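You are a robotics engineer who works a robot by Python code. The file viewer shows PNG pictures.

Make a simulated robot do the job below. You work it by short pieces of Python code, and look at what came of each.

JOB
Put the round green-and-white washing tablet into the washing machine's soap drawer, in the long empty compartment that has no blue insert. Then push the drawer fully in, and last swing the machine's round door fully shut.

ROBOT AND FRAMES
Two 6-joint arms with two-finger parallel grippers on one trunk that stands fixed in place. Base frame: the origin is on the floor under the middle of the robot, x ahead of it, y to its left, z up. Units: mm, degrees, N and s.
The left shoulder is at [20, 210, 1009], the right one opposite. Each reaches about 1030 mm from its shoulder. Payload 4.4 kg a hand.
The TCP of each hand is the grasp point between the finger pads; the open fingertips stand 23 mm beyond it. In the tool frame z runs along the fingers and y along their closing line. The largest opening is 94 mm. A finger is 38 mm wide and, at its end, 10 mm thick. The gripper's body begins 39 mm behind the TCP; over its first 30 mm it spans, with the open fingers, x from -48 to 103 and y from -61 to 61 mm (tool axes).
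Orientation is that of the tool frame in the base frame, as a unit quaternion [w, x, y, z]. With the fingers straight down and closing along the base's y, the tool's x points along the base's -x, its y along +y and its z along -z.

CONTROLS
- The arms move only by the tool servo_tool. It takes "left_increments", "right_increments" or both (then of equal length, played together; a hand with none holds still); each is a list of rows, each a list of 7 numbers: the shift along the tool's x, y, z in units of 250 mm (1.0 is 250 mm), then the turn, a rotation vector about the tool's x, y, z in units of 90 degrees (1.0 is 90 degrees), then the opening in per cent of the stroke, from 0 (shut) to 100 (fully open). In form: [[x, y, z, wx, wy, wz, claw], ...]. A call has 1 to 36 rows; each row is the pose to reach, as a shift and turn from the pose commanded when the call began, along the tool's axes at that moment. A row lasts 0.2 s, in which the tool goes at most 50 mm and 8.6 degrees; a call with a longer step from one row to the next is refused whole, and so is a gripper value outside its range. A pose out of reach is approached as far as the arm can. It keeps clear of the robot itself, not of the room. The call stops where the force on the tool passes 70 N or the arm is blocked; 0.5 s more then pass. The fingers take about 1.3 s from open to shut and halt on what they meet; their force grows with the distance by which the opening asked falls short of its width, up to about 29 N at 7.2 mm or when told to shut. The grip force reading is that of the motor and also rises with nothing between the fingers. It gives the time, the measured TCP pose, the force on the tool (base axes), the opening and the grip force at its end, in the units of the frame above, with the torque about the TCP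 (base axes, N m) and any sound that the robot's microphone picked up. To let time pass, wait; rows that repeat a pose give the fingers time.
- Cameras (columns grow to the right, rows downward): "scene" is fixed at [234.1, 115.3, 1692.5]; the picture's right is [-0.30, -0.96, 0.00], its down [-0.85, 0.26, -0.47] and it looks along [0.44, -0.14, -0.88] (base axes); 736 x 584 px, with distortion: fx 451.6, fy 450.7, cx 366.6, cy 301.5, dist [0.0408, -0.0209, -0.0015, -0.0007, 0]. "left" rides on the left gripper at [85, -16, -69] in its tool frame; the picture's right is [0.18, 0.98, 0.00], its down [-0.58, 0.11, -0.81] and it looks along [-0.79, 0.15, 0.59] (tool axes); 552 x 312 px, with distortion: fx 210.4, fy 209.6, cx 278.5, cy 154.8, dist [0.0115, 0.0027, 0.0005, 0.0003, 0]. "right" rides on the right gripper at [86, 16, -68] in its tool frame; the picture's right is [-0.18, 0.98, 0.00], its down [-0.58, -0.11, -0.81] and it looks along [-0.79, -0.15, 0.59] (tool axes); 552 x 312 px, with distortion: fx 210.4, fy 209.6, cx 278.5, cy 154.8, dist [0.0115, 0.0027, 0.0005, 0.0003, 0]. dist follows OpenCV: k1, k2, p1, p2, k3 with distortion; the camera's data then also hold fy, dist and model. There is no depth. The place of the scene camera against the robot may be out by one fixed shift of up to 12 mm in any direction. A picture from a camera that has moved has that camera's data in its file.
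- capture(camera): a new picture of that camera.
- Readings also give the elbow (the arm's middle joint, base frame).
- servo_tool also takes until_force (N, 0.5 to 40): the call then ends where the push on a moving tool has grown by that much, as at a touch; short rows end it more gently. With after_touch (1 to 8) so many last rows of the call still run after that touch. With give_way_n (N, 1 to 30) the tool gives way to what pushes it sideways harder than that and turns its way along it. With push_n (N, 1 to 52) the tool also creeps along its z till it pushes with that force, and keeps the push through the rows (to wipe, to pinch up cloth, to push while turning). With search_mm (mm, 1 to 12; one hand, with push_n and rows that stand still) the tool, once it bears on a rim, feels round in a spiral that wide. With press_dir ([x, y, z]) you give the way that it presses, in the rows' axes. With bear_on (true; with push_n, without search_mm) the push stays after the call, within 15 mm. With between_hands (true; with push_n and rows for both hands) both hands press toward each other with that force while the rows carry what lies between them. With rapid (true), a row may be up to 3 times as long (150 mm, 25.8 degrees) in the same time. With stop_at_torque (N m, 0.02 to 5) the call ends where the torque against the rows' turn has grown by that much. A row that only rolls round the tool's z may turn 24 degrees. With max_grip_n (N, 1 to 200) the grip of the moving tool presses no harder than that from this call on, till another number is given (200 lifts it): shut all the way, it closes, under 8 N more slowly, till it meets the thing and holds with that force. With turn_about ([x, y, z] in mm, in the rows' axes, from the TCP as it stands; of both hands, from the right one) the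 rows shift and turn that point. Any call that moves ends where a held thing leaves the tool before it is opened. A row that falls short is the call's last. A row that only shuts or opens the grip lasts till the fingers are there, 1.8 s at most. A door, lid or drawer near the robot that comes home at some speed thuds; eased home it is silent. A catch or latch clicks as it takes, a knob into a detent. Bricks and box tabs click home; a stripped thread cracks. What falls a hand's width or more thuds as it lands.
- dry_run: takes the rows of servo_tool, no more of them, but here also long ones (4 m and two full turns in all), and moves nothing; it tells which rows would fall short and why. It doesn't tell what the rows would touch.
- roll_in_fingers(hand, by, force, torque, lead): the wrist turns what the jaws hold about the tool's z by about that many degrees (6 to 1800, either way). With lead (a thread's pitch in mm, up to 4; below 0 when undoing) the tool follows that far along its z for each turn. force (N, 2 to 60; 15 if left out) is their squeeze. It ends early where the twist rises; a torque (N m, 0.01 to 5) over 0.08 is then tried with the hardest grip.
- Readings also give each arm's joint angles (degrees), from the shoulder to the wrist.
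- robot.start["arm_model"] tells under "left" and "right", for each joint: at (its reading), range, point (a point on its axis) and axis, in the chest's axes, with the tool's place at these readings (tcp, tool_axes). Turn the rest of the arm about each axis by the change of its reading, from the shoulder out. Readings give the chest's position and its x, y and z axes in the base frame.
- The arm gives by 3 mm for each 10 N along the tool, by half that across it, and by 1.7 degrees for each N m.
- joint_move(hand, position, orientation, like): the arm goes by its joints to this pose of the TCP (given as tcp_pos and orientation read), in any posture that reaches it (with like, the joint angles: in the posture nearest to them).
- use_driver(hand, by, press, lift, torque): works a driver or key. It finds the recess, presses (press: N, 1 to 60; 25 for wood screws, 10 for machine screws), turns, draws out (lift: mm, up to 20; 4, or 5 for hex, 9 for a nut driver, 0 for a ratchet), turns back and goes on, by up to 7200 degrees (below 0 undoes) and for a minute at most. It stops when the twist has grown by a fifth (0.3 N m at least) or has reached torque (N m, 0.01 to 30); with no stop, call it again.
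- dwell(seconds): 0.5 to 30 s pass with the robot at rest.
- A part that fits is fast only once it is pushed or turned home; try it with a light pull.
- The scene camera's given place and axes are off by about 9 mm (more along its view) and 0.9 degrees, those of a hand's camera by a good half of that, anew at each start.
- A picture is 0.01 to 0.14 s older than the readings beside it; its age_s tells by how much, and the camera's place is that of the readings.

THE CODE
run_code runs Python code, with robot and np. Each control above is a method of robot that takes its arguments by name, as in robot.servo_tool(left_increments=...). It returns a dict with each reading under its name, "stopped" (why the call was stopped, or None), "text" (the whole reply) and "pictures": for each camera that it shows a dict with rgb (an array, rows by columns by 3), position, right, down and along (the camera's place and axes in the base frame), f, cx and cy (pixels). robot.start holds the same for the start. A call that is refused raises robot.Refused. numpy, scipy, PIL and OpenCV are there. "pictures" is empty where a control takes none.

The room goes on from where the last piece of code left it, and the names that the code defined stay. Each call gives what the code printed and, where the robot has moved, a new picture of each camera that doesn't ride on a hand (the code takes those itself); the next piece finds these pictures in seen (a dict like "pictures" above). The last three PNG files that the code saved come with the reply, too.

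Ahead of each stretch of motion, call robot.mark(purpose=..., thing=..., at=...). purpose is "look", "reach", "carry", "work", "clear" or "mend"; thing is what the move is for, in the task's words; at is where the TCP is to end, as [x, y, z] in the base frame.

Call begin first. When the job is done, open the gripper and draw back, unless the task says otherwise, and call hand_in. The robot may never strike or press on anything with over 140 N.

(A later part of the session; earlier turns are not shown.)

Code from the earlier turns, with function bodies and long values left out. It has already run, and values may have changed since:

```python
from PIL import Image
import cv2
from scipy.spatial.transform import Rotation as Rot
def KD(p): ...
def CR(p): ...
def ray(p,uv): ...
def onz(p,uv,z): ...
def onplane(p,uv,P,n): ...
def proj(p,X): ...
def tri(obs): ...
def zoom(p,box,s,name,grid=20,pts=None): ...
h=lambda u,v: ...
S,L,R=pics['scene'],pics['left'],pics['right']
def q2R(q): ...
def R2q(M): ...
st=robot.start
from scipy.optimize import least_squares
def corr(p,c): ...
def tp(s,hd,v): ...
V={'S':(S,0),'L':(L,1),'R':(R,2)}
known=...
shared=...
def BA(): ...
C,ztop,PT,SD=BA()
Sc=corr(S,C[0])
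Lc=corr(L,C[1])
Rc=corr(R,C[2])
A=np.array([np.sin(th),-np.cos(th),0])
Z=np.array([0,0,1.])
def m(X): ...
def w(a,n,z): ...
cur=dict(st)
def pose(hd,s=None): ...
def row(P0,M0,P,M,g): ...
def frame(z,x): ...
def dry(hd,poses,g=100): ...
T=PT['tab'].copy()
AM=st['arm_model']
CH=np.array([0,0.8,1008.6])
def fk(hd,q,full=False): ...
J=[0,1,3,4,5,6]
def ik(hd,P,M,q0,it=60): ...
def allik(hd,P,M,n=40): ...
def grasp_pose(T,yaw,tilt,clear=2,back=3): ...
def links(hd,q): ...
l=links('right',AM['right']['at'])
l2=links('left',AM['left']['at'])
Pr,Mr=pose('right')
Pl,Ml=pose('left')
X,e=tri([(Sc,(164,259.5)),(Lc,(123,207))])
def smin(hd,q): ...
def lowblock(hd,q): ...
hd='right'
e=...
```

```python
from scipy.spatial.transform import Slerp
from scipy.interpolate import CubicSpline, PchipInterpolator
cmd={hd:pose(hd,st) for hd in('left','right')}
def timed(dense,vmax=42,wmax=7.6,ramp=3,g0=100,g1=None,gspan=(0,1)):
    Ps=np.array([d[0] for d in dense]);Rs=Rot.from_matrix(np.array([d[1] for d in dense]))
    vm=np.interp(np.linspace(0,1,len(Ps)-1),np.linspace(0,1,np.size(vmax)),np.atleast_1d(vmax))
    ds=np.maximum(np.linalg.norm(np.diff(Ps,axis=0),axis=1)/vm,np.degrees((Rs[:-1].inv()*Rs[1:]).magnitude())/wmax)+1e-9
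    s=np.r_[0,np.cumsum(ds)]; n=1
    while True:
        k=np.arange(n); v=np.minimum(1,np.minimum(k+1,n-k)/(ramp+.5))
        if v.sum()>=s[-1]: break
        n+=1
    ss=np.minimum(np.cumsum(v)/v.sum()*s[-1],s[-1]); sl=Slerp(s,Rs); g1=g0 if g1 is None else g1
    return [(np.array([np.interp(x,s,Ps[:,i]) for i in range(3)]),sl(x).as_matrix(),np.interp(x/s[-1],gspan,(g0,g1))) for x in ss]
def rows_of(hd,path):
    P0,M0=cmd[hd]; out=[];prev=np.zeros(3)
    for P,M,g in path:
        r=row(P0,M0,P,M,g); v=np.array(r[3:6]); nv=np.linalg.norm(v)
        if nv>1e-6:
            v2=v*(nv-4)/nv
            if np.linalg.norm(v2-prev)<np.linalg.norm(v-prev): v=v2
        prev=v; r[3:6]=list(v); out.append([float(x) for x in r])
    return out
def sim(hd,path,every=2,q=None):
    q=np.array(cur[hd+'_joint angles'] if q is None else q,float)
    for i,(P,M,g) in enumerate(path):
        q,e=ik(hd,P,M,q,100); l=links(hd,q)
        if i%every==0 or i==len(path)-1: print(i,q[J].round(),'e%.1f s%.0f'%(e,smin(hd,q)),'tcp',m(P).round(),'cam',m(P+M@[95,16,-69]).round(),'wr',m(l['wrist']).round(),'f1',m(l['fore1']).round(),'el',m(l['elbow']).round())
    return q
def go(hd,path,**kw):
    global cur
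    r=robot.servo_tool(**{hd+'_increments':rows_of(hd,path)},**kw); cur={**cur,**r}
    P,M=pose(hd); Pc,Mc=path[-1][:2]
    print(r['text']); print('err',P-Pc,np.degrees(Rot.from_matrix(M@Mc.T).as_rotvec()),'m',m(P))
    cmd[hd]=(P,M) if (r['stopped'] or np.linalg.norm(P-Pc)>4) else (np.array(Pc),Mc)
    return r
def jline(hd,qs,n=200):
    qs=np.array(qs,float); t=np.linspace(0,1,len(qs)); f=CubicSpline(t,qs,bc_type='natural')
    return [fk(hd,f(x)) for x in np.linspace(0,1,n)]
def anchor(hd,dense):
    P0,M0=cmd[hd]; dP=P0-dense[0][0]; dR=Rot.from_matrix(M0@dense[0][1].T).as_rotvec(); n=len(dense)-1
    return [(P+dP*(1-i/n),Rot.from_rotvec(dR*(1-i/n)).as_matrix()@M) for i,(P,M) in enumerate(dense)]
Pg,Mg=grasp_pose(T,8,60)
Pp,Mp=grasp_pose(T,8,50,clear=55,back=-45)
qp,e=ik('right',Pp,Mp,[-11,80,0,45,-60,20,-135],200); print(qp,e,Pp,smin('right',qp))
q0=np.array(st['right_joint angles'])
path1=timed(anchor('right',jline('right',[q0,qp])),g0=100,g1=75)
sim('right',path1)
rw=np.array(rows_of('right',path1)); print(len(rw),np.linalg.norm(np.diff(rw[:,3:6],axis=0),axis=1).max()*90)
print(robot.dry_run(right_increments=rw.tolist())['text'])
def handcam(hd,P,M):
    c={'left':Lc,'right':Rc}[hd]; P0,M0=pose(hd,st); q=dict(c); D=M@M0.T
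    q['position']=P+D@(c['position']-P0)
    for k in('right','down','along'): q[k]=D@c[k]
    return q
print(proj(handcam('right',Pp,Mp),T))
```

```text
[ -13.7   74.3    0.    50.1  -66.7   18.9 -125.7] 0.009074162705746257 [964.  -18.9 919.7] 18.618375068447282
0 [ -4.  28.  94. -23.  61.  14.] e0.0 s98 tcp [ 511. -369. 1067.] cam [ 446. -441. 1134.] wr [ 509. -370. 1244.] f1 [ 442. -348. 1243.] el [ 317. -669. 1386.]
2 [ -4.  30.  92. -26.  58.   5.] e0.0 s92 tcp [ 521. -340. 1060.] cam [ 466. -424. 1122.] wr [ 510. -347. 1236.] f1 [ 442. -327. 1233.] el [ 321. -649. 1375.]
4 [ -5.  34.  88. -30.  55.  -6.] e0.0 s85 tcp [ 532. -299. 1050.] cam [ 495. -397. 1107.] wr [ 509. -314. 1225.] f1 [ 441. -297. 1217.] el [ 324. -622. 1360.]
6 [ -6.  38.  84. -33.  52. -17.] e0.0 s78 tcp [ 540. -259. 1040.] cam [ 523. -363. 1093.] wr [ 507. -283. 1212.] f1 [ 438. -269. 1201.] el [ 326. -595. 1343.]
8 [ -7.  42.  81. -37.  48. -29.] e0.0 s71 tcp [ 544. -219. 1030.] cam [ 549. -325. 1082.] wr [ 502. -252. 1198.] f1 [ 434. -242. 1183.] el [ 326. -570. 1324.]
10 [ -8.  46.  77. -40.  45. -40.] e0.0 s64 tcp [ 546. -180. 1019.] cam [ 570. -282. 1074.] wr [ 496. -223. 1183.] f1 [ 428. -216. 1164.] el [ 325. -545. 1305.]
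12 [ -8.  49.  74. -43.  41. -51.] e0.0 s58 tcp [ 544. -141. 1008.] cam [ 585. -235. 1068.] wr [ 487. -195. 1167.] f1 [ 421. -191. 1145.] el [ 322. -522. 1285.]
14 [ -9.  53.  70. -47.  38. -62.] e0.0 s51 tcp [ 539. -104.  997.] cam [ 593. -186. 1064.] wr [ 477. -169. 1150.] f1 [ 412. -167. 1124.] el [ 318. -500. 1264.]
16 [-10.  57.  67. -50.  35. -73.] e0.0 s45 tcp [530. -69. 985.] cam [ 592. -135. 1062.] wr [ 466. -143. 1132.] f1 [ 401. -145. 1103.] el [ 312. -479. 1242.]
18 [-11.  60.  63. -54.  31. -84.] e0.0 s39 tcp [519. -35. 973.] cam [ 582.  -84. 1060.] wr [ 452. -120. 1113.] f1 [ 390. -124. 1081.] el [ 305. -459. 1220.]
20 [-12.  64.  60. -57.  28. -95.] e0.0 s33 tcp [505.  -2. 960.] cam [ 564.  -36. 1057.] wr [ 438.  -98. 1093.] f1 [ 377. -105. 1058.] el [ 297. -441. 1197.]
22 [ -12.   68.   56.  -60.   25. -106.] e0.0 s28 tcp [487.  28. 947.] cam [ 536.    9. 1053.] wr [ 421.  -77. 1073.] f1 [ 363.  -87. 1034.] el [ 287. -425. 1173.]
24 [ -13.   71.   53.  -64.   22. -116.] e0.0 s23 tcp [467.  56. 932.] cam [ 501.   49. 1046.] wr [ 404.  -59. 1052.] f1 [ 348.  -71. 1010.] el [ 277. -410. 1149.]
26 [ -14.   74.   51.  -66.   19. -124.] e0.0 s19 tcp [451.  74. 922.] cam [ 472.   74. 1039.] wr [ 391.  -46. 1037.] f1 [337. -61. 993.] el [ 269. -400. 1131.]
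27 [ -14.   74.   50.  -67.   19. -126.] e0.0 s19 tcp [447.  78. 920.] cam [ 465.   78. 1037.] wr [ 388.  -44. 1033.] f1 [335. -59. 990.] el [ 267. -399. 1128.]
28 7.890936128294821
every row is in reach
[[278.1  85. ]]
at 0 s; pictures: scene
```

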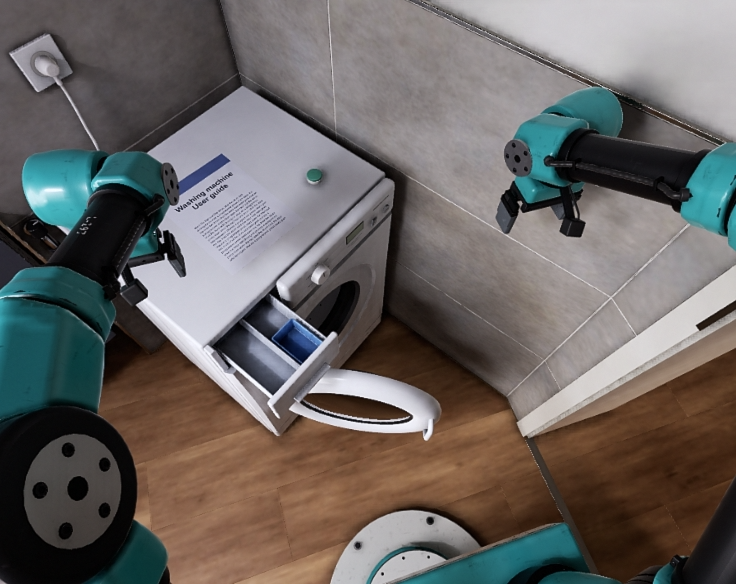

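```python
qm=(q0+qp)/2; qm[0]-=4.5; qm[1]-=1.5
path1=timed(anchor('right',jline('right',[q0,qm,qp])),g0=100,g1=75)
sim('right',path1,4)
d=robot.dry_run(right_increments=rows_of('right',path1))['text']; print(d)
assert 'every row' in d and max(m(P+M@[95,16,-69])[0] for P,M,g in path1)<560
robot.mark(purpose='reach',thing='round green-and-white washing tablet',at=Pg.round().tolist())
r=go('right',path1)
s1=robot.capture(camera='right'); R1=s1['pictures']['right']; st1=dict(cur)
zoom(R1,(0,0,552,312),3,'a.png',20,proj(corr(R1,C[2]),T))
```

```text
0 [ -4.  27.  94. -23.  61.  14.] e0.0 s98 tcp [ 510. -368. 1068.] cam [ 445. -441. 1135.] wr [ 508. -370. 1245.] f1 [ 440. -348. 1244.] el [ 317. -669. 1387.]
4 [ -7.  33.  88. -29.  55.  -5.] e0.0 s86 tcp [ 516. -293. 1065.] cam [ 480. -391. 1120.] wr [ 493. -311. 1240.] f1 [ 425. -295. 1233.] el [ 315. -625. 1368.]
8 [-10.  40.  82. -36.  49. -26.] e0.0 s72 tcp [ 513. -205. 1062.] cam [ 517. -313. 1110.] wr [ 471. -245. 1229.] f1 [ 402. -237. 1214.] el [ 308. -574. 1341.]
12 [-13.  47.  75. -43.  42. -48.] e0.0 s59 tcp [ 501. -123. 1052.] cam [ 543. -220. 1107.] wr [ 446. -185. 1208.] f1 [ 379. -183. 1185.] el [ 298. -525. 1309.]
16 [-14.  54.  68. -50.  36. -70.] e0.0 s46 tcp [ 487.  -51. 1029.] cam [ 550. -120. 1102.] wr [ 425. -133. 1173.] f1 [ 361. -136. 1143.] el [ 288. -480. 1267.]
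20 [-14.  62.  60. -57.  29. -93.] e0.0 s34 tcp [473.  11. 992.] cam [ 534.  -25. 1088.] wr [ 409.  -89. 1123.] f1 [ 349.  -98. 1086.] el [ 279. -441. 1214.]
24 [ -14.   71.   53.  -64.   22. -116.] e0.0 s23 tcp [457.  60. 943.] cam [ 491.   52. 1056.] wr [ 394.  -56. 1062.] f1 [ 339.  -69. 1020.] el [ 271. -409. 1155.]
27 [ -14.   74.   50.  -67.   19. -126.] e0.0 s19 tcp [447.  78. 920.] cam [ 465.   78. 1037.] wr [ 388.  -44. 1033.] f1 [335. -59. 990.] el [ 267. -399. 1128.]
every row is in reach
t: 6.1
left_tcp_pos: [682.9, 321.1, 1083.6]
left_orientation: [0.001, 0.001, 1.0, 0.0]
left_contact_force: [-0.5, 0.1, -0.2]
left_ft_torque: [-0.02, 0.04, -0.01]
left_width: 94.1
left_grip_force: 0.0
left_joint angles: [-4.1, 33.9, 0.0, 80.2, -21.5, 68.8, 12.4]
left_elbow: [316.0, 314.8, 1359.9]
right_tcp_pos: [962.0, -18.6, 920.7]
right_orientation: [-0.03, 0.905, 0.065, 0.42]
right_contact_force: [0.0, 0.2, 0.7]
right_ft_torque: [0.03, 0.04, -0.04]
right_width: 70.1
right_grip_force: 0.1
right_joint angles: [-13.9, 74.1, 0.0, 50.6, -66.7, 18.9, -125.7]
right_elbow: [466.5, -135.6, 1130.5]
right joints allow a turn about the tool's z of: [300.0, -50.0]
chest position: [0.0, 0.8, 1008.6]
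chest axes: [[1.0, 0.0, 0.0], [0.0, 1.0, 0.0], [0.0, 0.0, 1.0]]
err [-2.   0.3  1. ] [-0.   0.2  0.2] m [446.1  76.3 920.7]
at 6 s; pictures: scene, a.png
```

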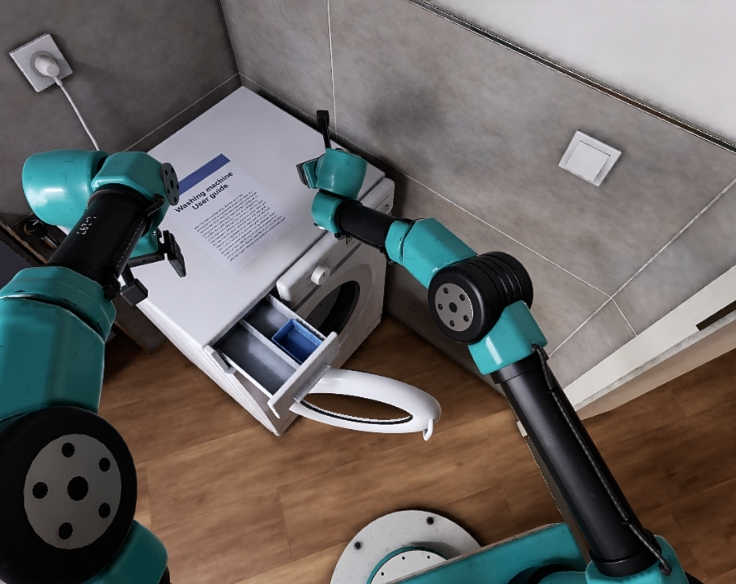

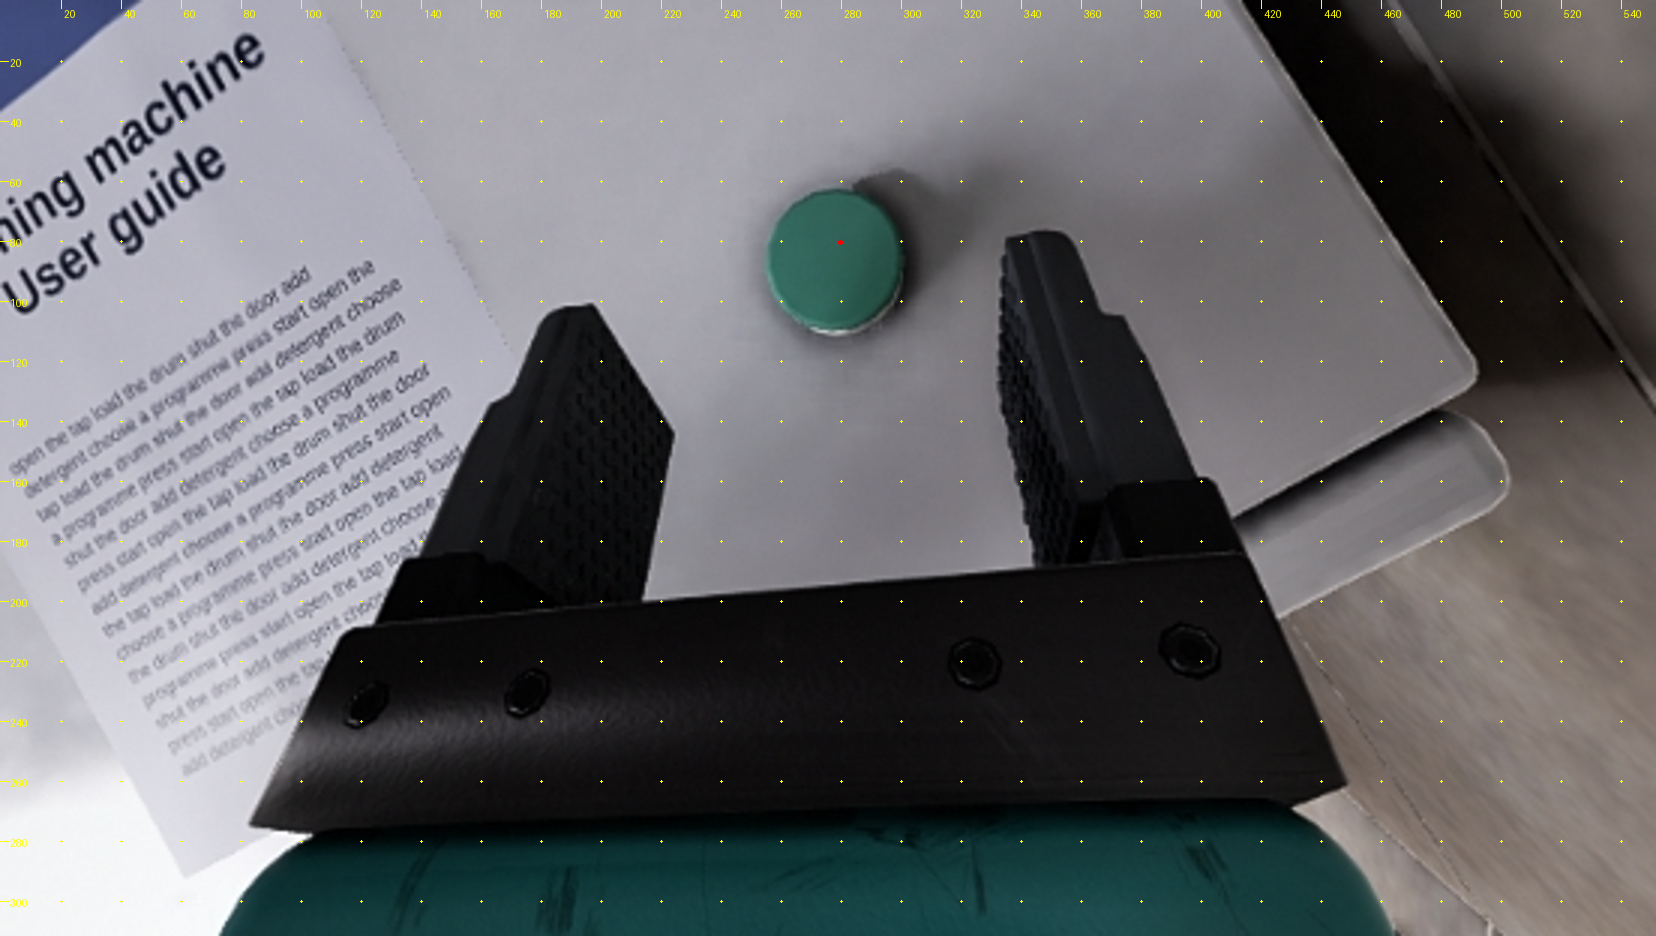

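```python
def green(p,box=None):
    im=p['rgb'].astype(float); g=im[...,1]-im[...,0]
    mk=(g>max(12,0.45*np.percentile(g[(g>12)&(im[...,1]>im[...,2]+3)],60)))&(im[...,1]>im[...,2])
    if box: 
        b=np.zeros_like(mk); b[box[1]:box[3],box[0]:box[2]]=True; mk&=b
    cs,_=cv2.findContours(mk.astype(np.uint8),cv2.RETR_EXTERNAL,cv2.CHAIN_APPROX_NONE); c=max(cs,key=cv2.contourArea)
    return c[:,0].astype(float)
c1=green(R1,(240,50,320,120)); print(cv2.fitEllipse(c1.astype(np.float32)))
def circ_on(p,c,z):
    X=np.array([onz(p,uv,z) for uv in c])[:,:2]; s=np.linalg.lstsq(np.c_[2*X,np.ones(len(X))],(X**2).sum(1),rcond=None)[0]
    return s[:2],2*np.sqrt(s[2]+s[:2]@s[:2])
cc,dd=circ_on(corr(R1,C[2]),c1,847); uvc=proj(corr(R1,C[2]),np.r_[cc,847])[0]; print(cc,dd,uvc)
V['R1']=(R1,2)
shared['e'].append(('R1',(82,16)));shared['p2'].append(('R1',(61,292)));shared['tab'].append(('R1',tuple(uvc)))
known+= [('R1',tp(st1,'right',(19,-35.1,23)),(197.7,100.3),1.5),('R1',tp(st1,'right',(-19,-35.1,23)),(224.7,144),1.5),('R1',tp(st1,'right',(19,35.1,23)),(334.7,78.5),1.5)]
C,ztop,PT,SD=BA(); print(SD['tab'])
def ortho(p,z,x0,x1,y0,y1,s=2):
    xs=np.arange(x1,x0,-1/s); ys=np.arange(y1,y0,-1/s); G=np.stack([*np.meshgrid(xs,ys,indexing='ij'),np.full((len(xs),len(ys)),z)],-1)
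    uv=proj(p,G.reshape(-1,3)).reshape(len(xs),len(ys),2).astype(np.float32)
    return cv2.remap(p['rgb'],uv[...,0],uv[...,1],cv2.INTER_CUBIC)
ims=[ortho(corr(V[k][0],C[V[k][1]]),ztop,780,1170,-60,330,1.6) for k in('S','L','R','R1')]
Image.fromarray(np.vstack([np.hstack(ims[:2]),np.hstack(ims[2:])])).save('a.png')
zoom(seen['scene'],(270,100,430,270),7,'b.png',10)
L1=robot.capture(camera='left')['pictures']['left']; zoom(L1,(0,0,240,312),4,'c.png')
```

```text
((277.33099365234375, 86.20602416992188), (43.76915740966797, 46.16586685180664), 15.196735382080078)
[1009.    -9.7] 37.46970976933147 [277.   86.4]
S [-0.4  0.5]
S [0.1 0.5]
S [-0.1  0.1]
S [ 0.5 -0.5]
S [ 0.4 -0.5]
S [ 0.2 -0.8]
S [-0.5 -0. ]
L [ 0.5 -1.2]
L [0.5 0.5]
L [-0.3 -0.4]
L [-1.   1.1]
R [-0.2  0.7]
R [0.4 2. ]
R [-1.6  1.1]
R [-1.4  2.4]
R1 [ 0.7 -2.1]
R1 [ 1.1 -0.6]
R1 [ 1.  -2.1]
ba [1153.2  192.   837.1] [array([ 0.1, -0. ]), array([ 0.2, -0. ]), array([-0. , -0.1])]
bb [1123.8  175.6  837.1] [array([0.2, 0.1]), array([ 0.3, -0.1]), array([-0.1,  0.1])]
p1 [897.8  45.2 837. ] [array([ 2.2, -0.8]), array([ 1. , -0.4]), array([0.5, 0. ])]
p2 [793.4 225.  837. ] [array([ 1.2, -0.2]), array([ 0.1, -0.2]), array([-0.6, -0.1])]
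e [1079.9  182.2  837. ] [array([-0.2, -0. ]), array([-0.2,  0.1]), array([ 0.1, -0.2]), array([ 0.1, -0.1])]
te [914.5  83.4 836.9] [array([-0. , -0.1]), array([-0.1,  0.2]), array([ 0.1, -0.1])]
tab [1009.2  -10.8  850.1] [array([-0.2,  0.2]), array([-0.1,  0. ]), array([ 0. , -0.1])]
knob [765.5  32.7 792.9] [array([-0. , -0.2]), array([-0. , -0.1])]
d1 [839.5 -41.  777.7] [array([0. , 0.1]), array([0. , 0.1])]
d2 [841.1 -40.6 807.4] [array([0. , 0.3]), array([-0. ,  0.2])]
[[9.25, 3.38, 6.36, -0.4, 0.59, -0.44], [0.54, -5.88, 4.46, -0.09, 0.06, -0.03], [3.03, -0.61, 3.73, 0.02, 0.43, 0.08]] [837.  270.7] sd [3.4 2.7 1.8 0.2 0.2 0.1 0.7 0.7 0.9 0.2 0.2 0.2 0.4 0.6 0.8 0.2 0.1 0.2
 1.3 2.6]
[0.9 0.6 2.4]
at 6 s; pictures: a.png, b.png, c.png
```

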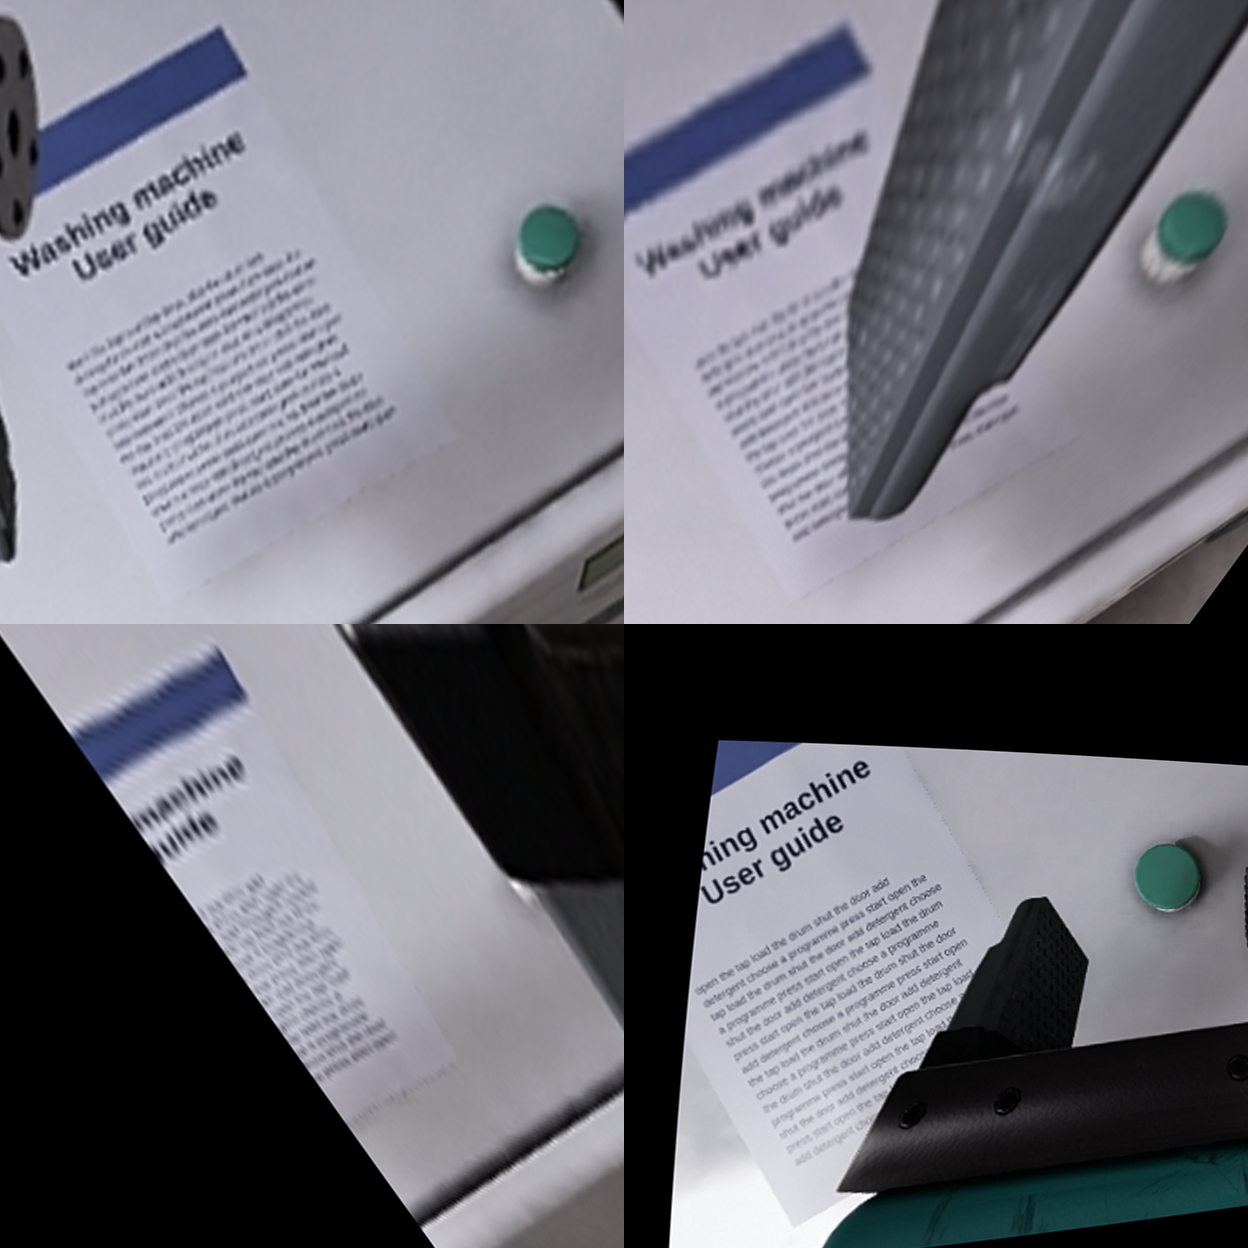

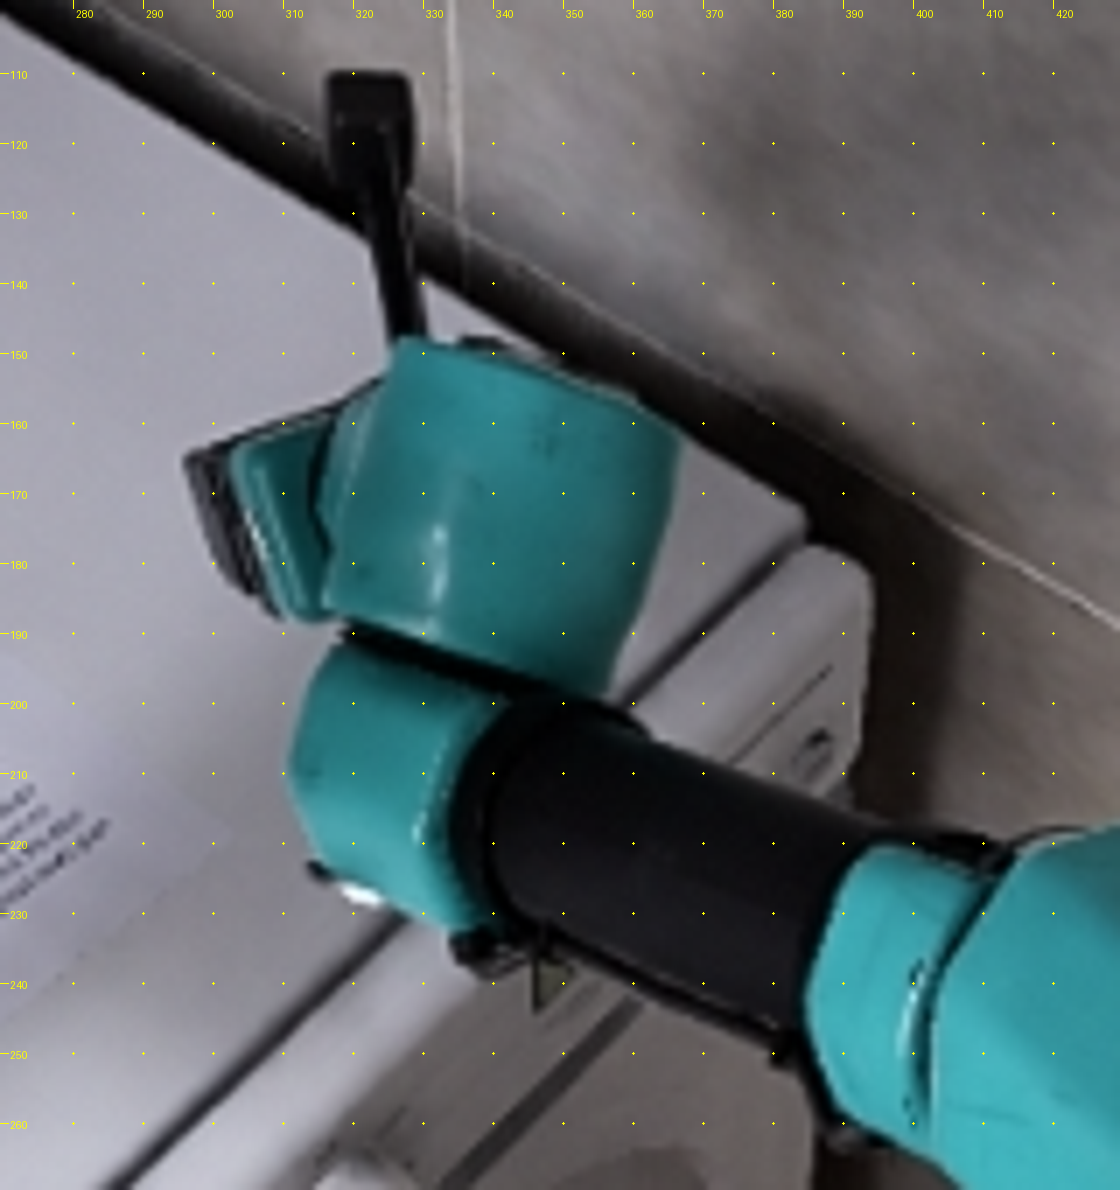

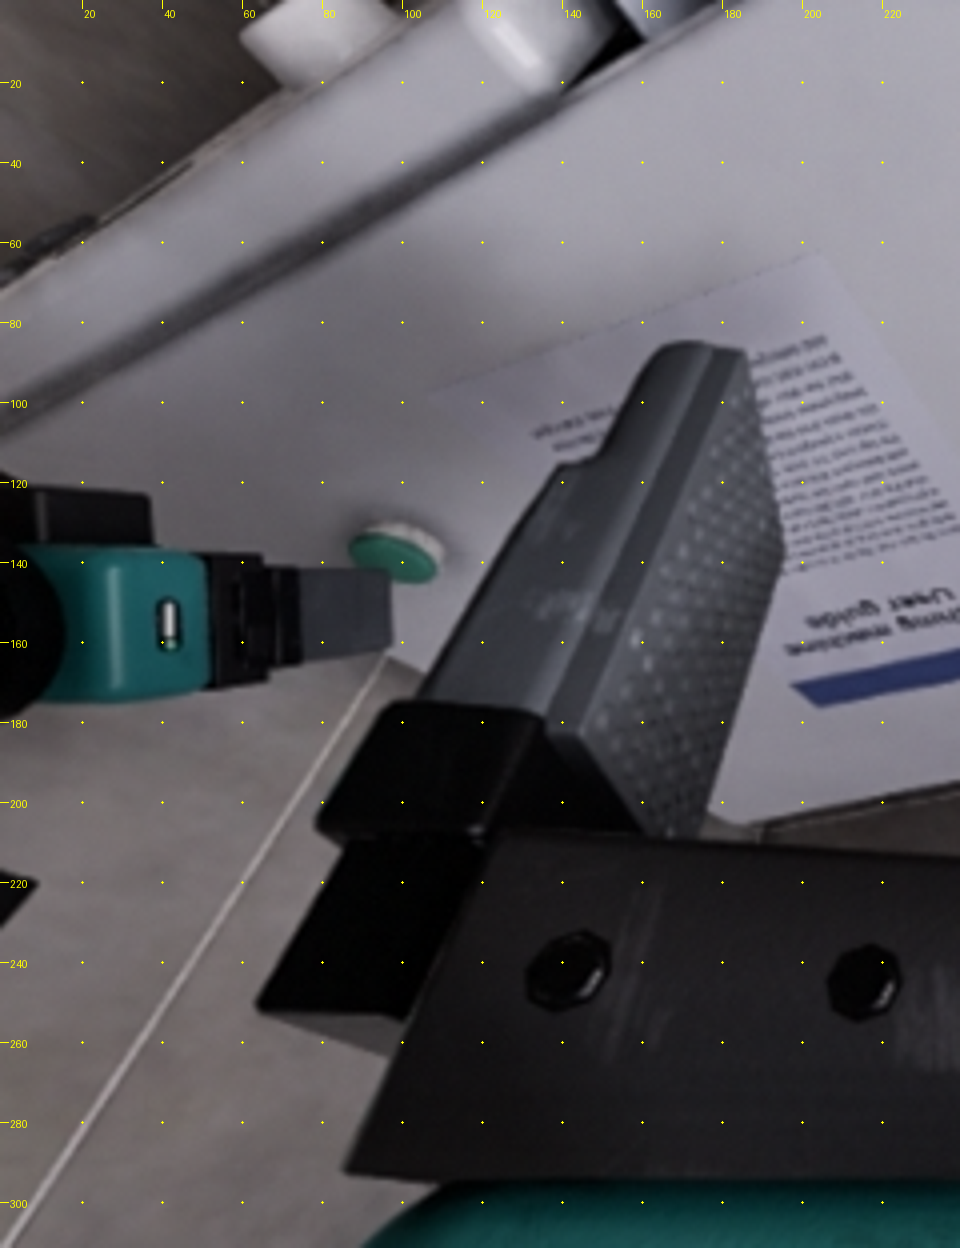

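```python
Sc=corr(S,C[0]);Lc=corr(L,C[1]);Rc=corr(R,C[2]);T=PT['tab'].copy()
qn=np.array(cur['right_joint angles']); print(fk('right',qn)[0],cmd['right'][0],pose('right')[0],R1['position']-pose('right')[1]@[86,16,-68],R['position']-pose('right',st)[1]@[86,16,-68])
Pr,Mr=pose('right')
for uv in [(37,123),(97,141.5),(97,161)]:
    for y in (0,20,45): print(uv,y,Mr.T@(onplane(corr(L1,C[1]),uv,Pr-Mr[:,1]*y,Mr[:,1])-Pr))
hd='right'
for j5 in (-55,-65,-75):
  for j4 in (24,28,31,34):
    def f(x):
        q=np.array([x[0],x[1],0,j4,j5,x[2],x[3]]);P,M=fk(hd,q)
        u=M[:,2]*[1,1,0];u/=np.linalg.norm(u)
        return np.r_[P+M@np.array([-19,0,23])-(np.array([T[0],T[1],ztop+3])+4*u),200*M[2,1]]
    x=least_squares(f,[-13,93,22,-197-j5]).x;q=np.array([x[0],x[1],0,j4,j5,x[2],x[3]]);P,M=fk(hd,q)
    print(q,'tilt %.1f yaw %.1f'%(np.degrees(np.arccos(-M[2,2])),np.degrees(np.arctan2(M[1,2],M[0,2]))),'smin %.1f'%smin(hd,q),lowblock(hd,q))
for tilt in (57.5,58,58.5,59):
    dense=[grasp_pose(T,8,50+(tilt-50)*s,clear=55-52*s,back=-45+49*s) for s in np.linspace(0,1,11)]
    q=qn.copy()
    for i,(P,M) in enumerate(dense):
        q,e=ik(hd,P,M,q,100)
        if i>=7: print(tilt,i,q[J],round(e,1),lowblock(hd,q))
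```

```text
[962.1 -16.7 920. ] [964.  -18.9 919.7] [962.  -18.6 920.7] [960.4 -18.6 920.5] [ 623.3 -321.6 1068.8]
(37, 123) 0 [-48.6   0.  -30. ]
(37, 123) 20 [-47.8 -20.  -49.1]
(37, 123) 45 [-46.7 -45.  -72.9]
(97, 141.5) 0 [-18.4   0.   81.6]
(97, 141.5) 20 [-19.1 -20.   56.6]
(97, 141.5) 45 [-20.1 -45.   25.3]
(97, 161) 0 [23.5  0.  80. ]
(97, 161) 20 [ 20.4 -20.   55. ]
(97, 161) 45 [ 16.6 -45.   23.8]
[ -12.6   90.2    0.    24.   -55.    15.9 -141.3] tilt 58.7 yaw 9.8 smin -0.1 [334.8 -21.5 868.1]
[ -12.    88.4    0.    28.   -55.    12.  -142.6] tilt 59.5 yaw 12.7 smin 1.5 [340.4 -28.  866.7]
[ -11.4   87.1    0.    31.   -55.     8.2 -144. ] tilt 60.8 yaw 15.4 smin 0.4 [345.5 -34.1 864.1]
[ -10.7   85.9    0.    34.   -55.     3.4 -145.8] tilt 62.8 yaw 18.6 smin -3.2 [351.8 -41.7 859.2]
[ -12.6   90.8    0.    24.   -65.    18.4 -129.3] tilt 58.5 yaw 5.5 smin 0.4 [339.7 -21.4 859.5]
[ -12.    88.9    0.    28.   -65.    14.6 -130.8] tilt 58.7 yaw 8.8 smin 3.0 [346.1 -27.8 859.6]
[ -11.4   87.5    0.    31.   -65.    10.9 -132.5] tilt 59.5 yaw 12.1 smin 2.8 [352.3 -34.2 858.2]
[ -10.6   86.1    0.    34.   -65.     5.9 -134.7] tilt 61.1 yaw 16.1 smin 0.0 [360.2 -42.2 854.6]
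[ -12.6   91.5    0.    24.   -75.    21.2 -117.2] tilt 59.1 yaw 0.7 smin 1.4 [344.  -19.5 851.2]
[ -12.    89.4    0.    28.   -75.    17.6 -118.7] tilt 58.8 yaw 4.3 smin 5.0 [350.9 -25.8 852.8]
[ -11.4   87.9    0.    31.   -75.    13.9 -120.5] tilt 59.1 yaw 7.9 smin 5.6 [357.9 -32.2 852.8]
[ -10.5   86.4    0.    34.   -75.     8.7 -123.1] tilt 60.0 yaw 12.7 smin 3.7 [367.4 -40.8 850.8]
57.5 7 [ -12.2   82.5   39.3  -72.8   15.6 -121.6] 0.0 [350.  -41.1 881.3]
57.5 8 [ -12.2   84.5   35.5  -69.3   15.8 -125.3] 0.0 [347.3 -35.4 875.6]
57.5 9 [ -12.7   87.7   29.   -61.3   17.1 -133.6] 0.0 [338.4 -26.  873.3]
57.5 10 [ -12.8   90.4   23.6  -56.7   17.9 -138.6] 2.1 [333.3 -20.1 868.9]
58 7 [ -11.9   82.2   40.3  -76.2   15.  -118.3] 0.0 [354.3 -43.1 878.7]
58 8 [ -11.9   84.1   37.   -73.8   15.  -120.9] 0.0 [353.1 -38.3 872. ]
58 9 [ -12.1   86.5   32.2  -68.5   15.5 -126.5] 0.0 [347.7 -31.6 867.2]
58 10 [ -12.7   90.4   23.8  -57.9   17.4 -137.5] 1.1 [335.  -20.8 866.7]
58.5 7 [ -11.6   81.9   41.1  -79.6   14.5 -115. ] 0.0 [358.5 -44.8 876.3]
58.5 8 [ -11.5   83.6   38.2  -78.3   14.3 -116.6] 0.0 [358.7 -40.7 868.9]
58.5 9 [ -11.6   85.8   34.3  -74.6   14.4 -120.5] 0.0 [355.8 -35.4 862.6]
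58.5 10 [ -12.5   90.2   24.8  -60.5   16.6 -134.9] 0.0 [338.6 -22.7 863.4]
59 7 [ -11.3   81.6   41.9  -82.9   14.  -111.8] 0.0 [362.5 -46.2 874.1]
59 8 [ -11.1   83.3   39.3  -82.5   13.7 -112.6] 0.0 [363.9 -42.4 866.2]
59 9 [ -11.1   85.3   35.9  -80.3   13.5 -115.1] 0.0 [363.1 -38.1 858.9]
59 10 [ -11.5   88.    30.6  -73.7   14.  -121.8] 0.0 [356.3 -31.8 853.6]
at 6 s; pictures: none, as the robot has not moved
```

```python
cmd['right']=(np.array([962.2,-18.3,920.3]),cmd['right'][1])
tilt=58.7
dense=[grasp_pose(T,8,50+(tilt-50)*s,clear=55-52*s,back=-45+49*s) for s in np.linspace(0,1,60)]
path2=timed(anchor('right',dense),vmax=10,wmax=3,ramp=2,g0=75,g1=62)
d=robot.dry_run(right_increments=rows_of('right',path2))['text']; print(d,len(path2))
assert 'every row' in d
robot.mark(purpose='reach',thing='round green-and-white washing tablet',at=path2[-1][0].round().tolist())
r=go('right',path2,until_force=6)
R2=robot.capture(camera='right')['pictures']['right']; st2=dict(cur)
L2=robot.capture(camera='left')['pictures']['left']
zoom(R2,(0,0,552,312),3,'a.png',20,proj(corr(R2,C[2]),T)); zoom(L2,(0,40,160,200),6,'b.png')
```

```text
every row is in reach 9
t: 9.5
left_tcp_pos: [682.9, 321.1, 1083.5]
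left_orientation: [0.001, 0.001, 1.0, 0.0]
left_contact_force: [0.1, 0.2, 0.1]
left_ft_torque: [-0.03, 0.03, 0.02]
left_width: 94.1
left_grip_force: 0.1
left_joint angles: [-4.1, 33.9, 0.0, 80.2, -21.5, 68.8, 12.4]
left_elbow: [316.0, 314.8, 1359.9]
right_tcp_pos: [1003.0, -11.0, 866.8]
right_orientation: [-0.035, 0.87, 0.062, 0.488]
right_contact_force: [-0.3, 0.6, 0.6]
right_ft_torque: [0.0, 0.01, 0.0]
right_width: 58.3
right_grip_force: 0.0
right_joint angles: [-12.0, 88.9, 0.0, 28.2, -66.9, 15.1, -128.5]
right_elbow: [479.2, -107.3, 1012.7]
right joints allow a turn about the tool's z of: [320.0, -50.0]
chest position: [0.0, 0.8, 1008.6]
chest axes: [[1.0, 0.0, 0.0], [0.0, 1.0, 0.0], [0.0, 0.0, 1.0]]
err [-0.5  0.6 -1.4] [0.  0.1 0.2] m [462.7 114.5 866.8]
at 10 s; pictures: scene, a.png, b.png
```

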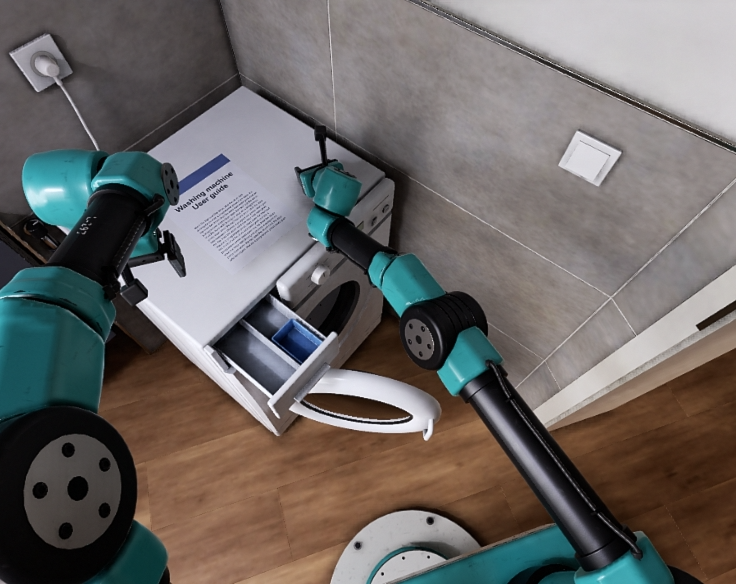

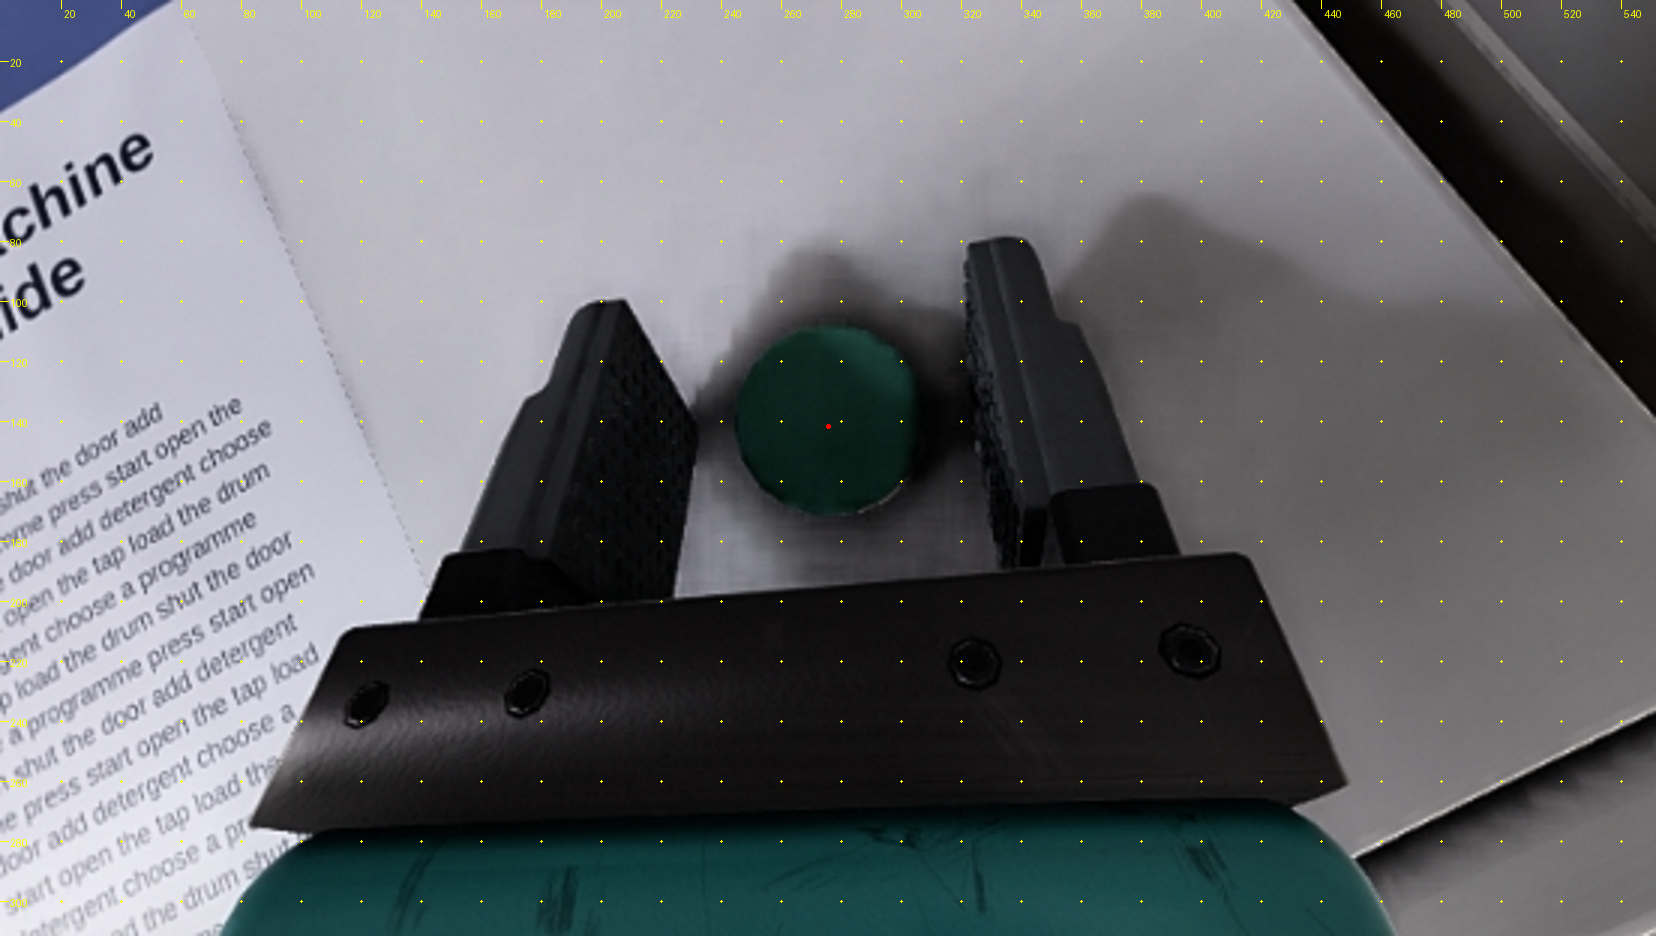

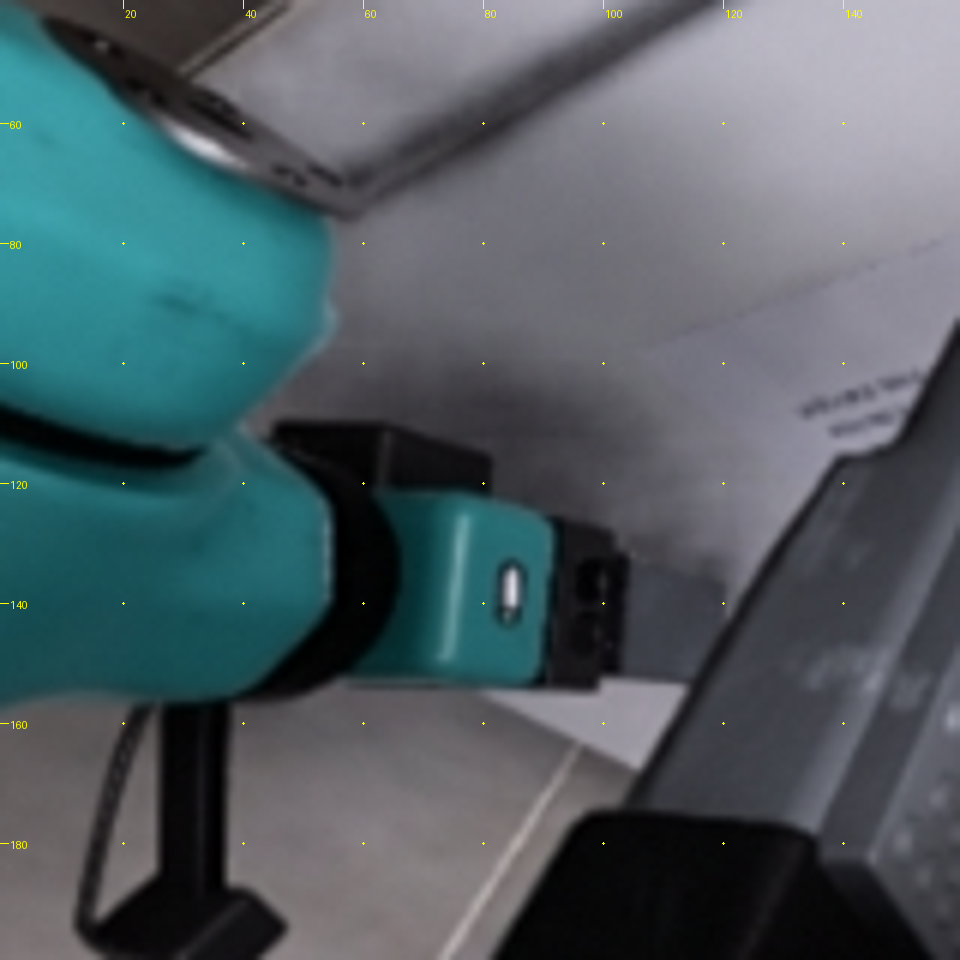

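```python
r=go('right',[(*cmd['right'],0)],max_grip_n=15)
R3=robot.capture(camera='right')['pictures']['right']
zoom(R3,(150,50,400,230),5,'a.png',20)
Pg,Mg=pose('right')
c1=green(R1,(240,50,320,120)); c2=green(R2,(240,100,320,180))
for z in (846,849,852,855,858): print(z,circ_on(corr(R1,C[2]),c1,z),circ_on(corr(R2,C[2]),c2,z))
print(tri([(corr(R1,C[2]),(82,16)),(corr(R2,C[2]),(43.5,49.5))]))
for n,uv in dict(br=(242.5,85),fr=(385.5,172),fl=(203,345),f1=(330,226),f2=(260,291.5)).items(): print(n,m(onz(Sc,uv,ztop)))
for uv in [(415,0),(491,119),(478,136),(412,171)]: print(m(onz(corr(R1,C[2]),uv,ztop)))
for uv in [(495,172),(426,205)]: print(m(onz(corr(R1,C[2]),uv,822)))
print('Rwall',[m(tri([(Sc,(269,294)),(Lc,(160,9))])[0])])
for z in (795,805,815):
    print(z,[(n,m(onz(Sc,uv,z))[:2].round().tolist()) for n,uv in dict(Lwall_f=(272,395),Lwall_b=(225,355.5),div_b=(242,319),div_f=(300,365),Rwall_b=(269,294),Rwall_f=(326,338)).items()])
for uv in [(248,332),(295.5,370)]: print('floor at divider',[m(onplane(Sc,uv,w(a,0,0),A)) for a in (90,93,96)])
```

```text
t: 11.1
left_tcp_pos: [682.9, 321.1, 1083.5]
left_orientation: [0.001, 0.001, 1.0, 0.0]
left_contact_force: [0.2, 0.8, 0.3]
left_mean force: [0.12, -0.01, 0.26]
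left_ft_torque: [-0.02, -0.02, 0.01]
left_width: 94.1
left_grip_force: 0.0
left_joint angles: [-4.1, 33.9, 0.0, 80.2, -21.5, 68.8, 12.4]
left_elbow: [316.0, 314.8, 1359.9]
right_tcp_pos: [1003.0, -10.9, 866.7]
right_orientation: [-0.034, 0.87, 0.061, 0.488]
right_contact_force: [-0.5, 0.0, 0.7]
right_mean force: [-0.05, -0.22, -0.06]
right_ft_torque: [0.01, 0.01, -0.02]
right_width: 35.3
right_grip_force: 13.0
right_joint angles: [-12.0, 88.9, 0.0, 28.2, -66.9, 15.1, -128.5]
right_elbow: [479.2, -107.3, 1012.7]
right joints allow a turn about the tool's z of: [320.0, -50.0]
chest position: [0.0, 0.8, 1008.6]
chest axes: [[1.0, 0.0, 0.0], [0.0, 1.0, 0.0], [0.0, 0.0, 1.0]]
err [-0.5  0.7 -1.5] [-0.   0.1  0. ] m [462.7 114.6 866.7]
846 (array([1010.2,  -10.2]), np.float64(37.728327116676994)) (array([1011.6,   -9.6]), np.float64(37.720424573532306))
849 (array([1009.4,  -10.6]), np.float64(37.09934054052241)) (array([1011.2,  -10.1]), np.float64(36.82230744238479))
852 (array([1008.7,  -11. ]), np.float64(36.47035396438845)) (array([1010.7,  -10.6]), np.float64(35.924190311321546))
855 (array([1008. ,  -11.5]), np.float64(35.841367388204745)) (array([1010.3,  -11.1]), np.float64(35.02607318010975))
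858 (array([1007.3,  -11.9]), np.float64(35.21238081202153)) (array([1009.8,  -11.7]), np.float64(34.127956049085604))
(array([1080.3,  181.8,  837.6]), [0.7, 0.7])
br [589.6 494.1 837. ]
fr [593.4  -1.9 837. ]
fl [ -0.3  -1.4 837. ]
f1 [382.   -3.7 837. ]
f2 [157.6  -1.9 837. ]
[592.2 116.9 837. ]
[591.4   6.1 837. ]
[577.5  -0.8 837. ]
[522.5  -0.1 837. ]
[582.2 -40.2 822. ]
[521.4 -38.6 822. ]
Rwall [array([175.7,  -1.3, 799.7])]
795 [('Lwall_f', [17.0, -165.0]), ('Lwall_b', [16.0, -31.0]), ('div_b', [96.0, 2.0]), ('div_f', [98.0, -166.0]), ('Rwall_b', [177.0, 1.0]), ('Rwall_f', [177.0, -167.0])]
805 [('Lwall_f', [16.0, -169.0]), ('Lwall_b', [15.0, -36.0]), ('div_b', [94.0, -3.0]), ('div_f', [96.0, -169.0]), ('Rwall_b', [174.0, -4.0]), ('Rwall_f', [174.0, -171.0])]
815 [('Lwall_f', [15.0, -172.0]), ('Lwall_b', [14.0, -41.0]), ('div_b', [92.0, -8.0]), ('div_f', [94.0, -172.0]), ('Rwall_b', [171.0, -9.0]), ('Rwall_f', [171.0, -174.0])]
floor at divider [array([ 90. ,  -8.3, 750.8]), array([ 93. ,   0.4, 732.9]), array([ 96. ,   9.1, 714.9])]
floor at divider [array([  90. , -154.1,  759.4]), array([  93. , -148.2,  741.6]), array([  96. , -142.3,  723.8])]
at 11 s; pictures: scene, a.png
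```

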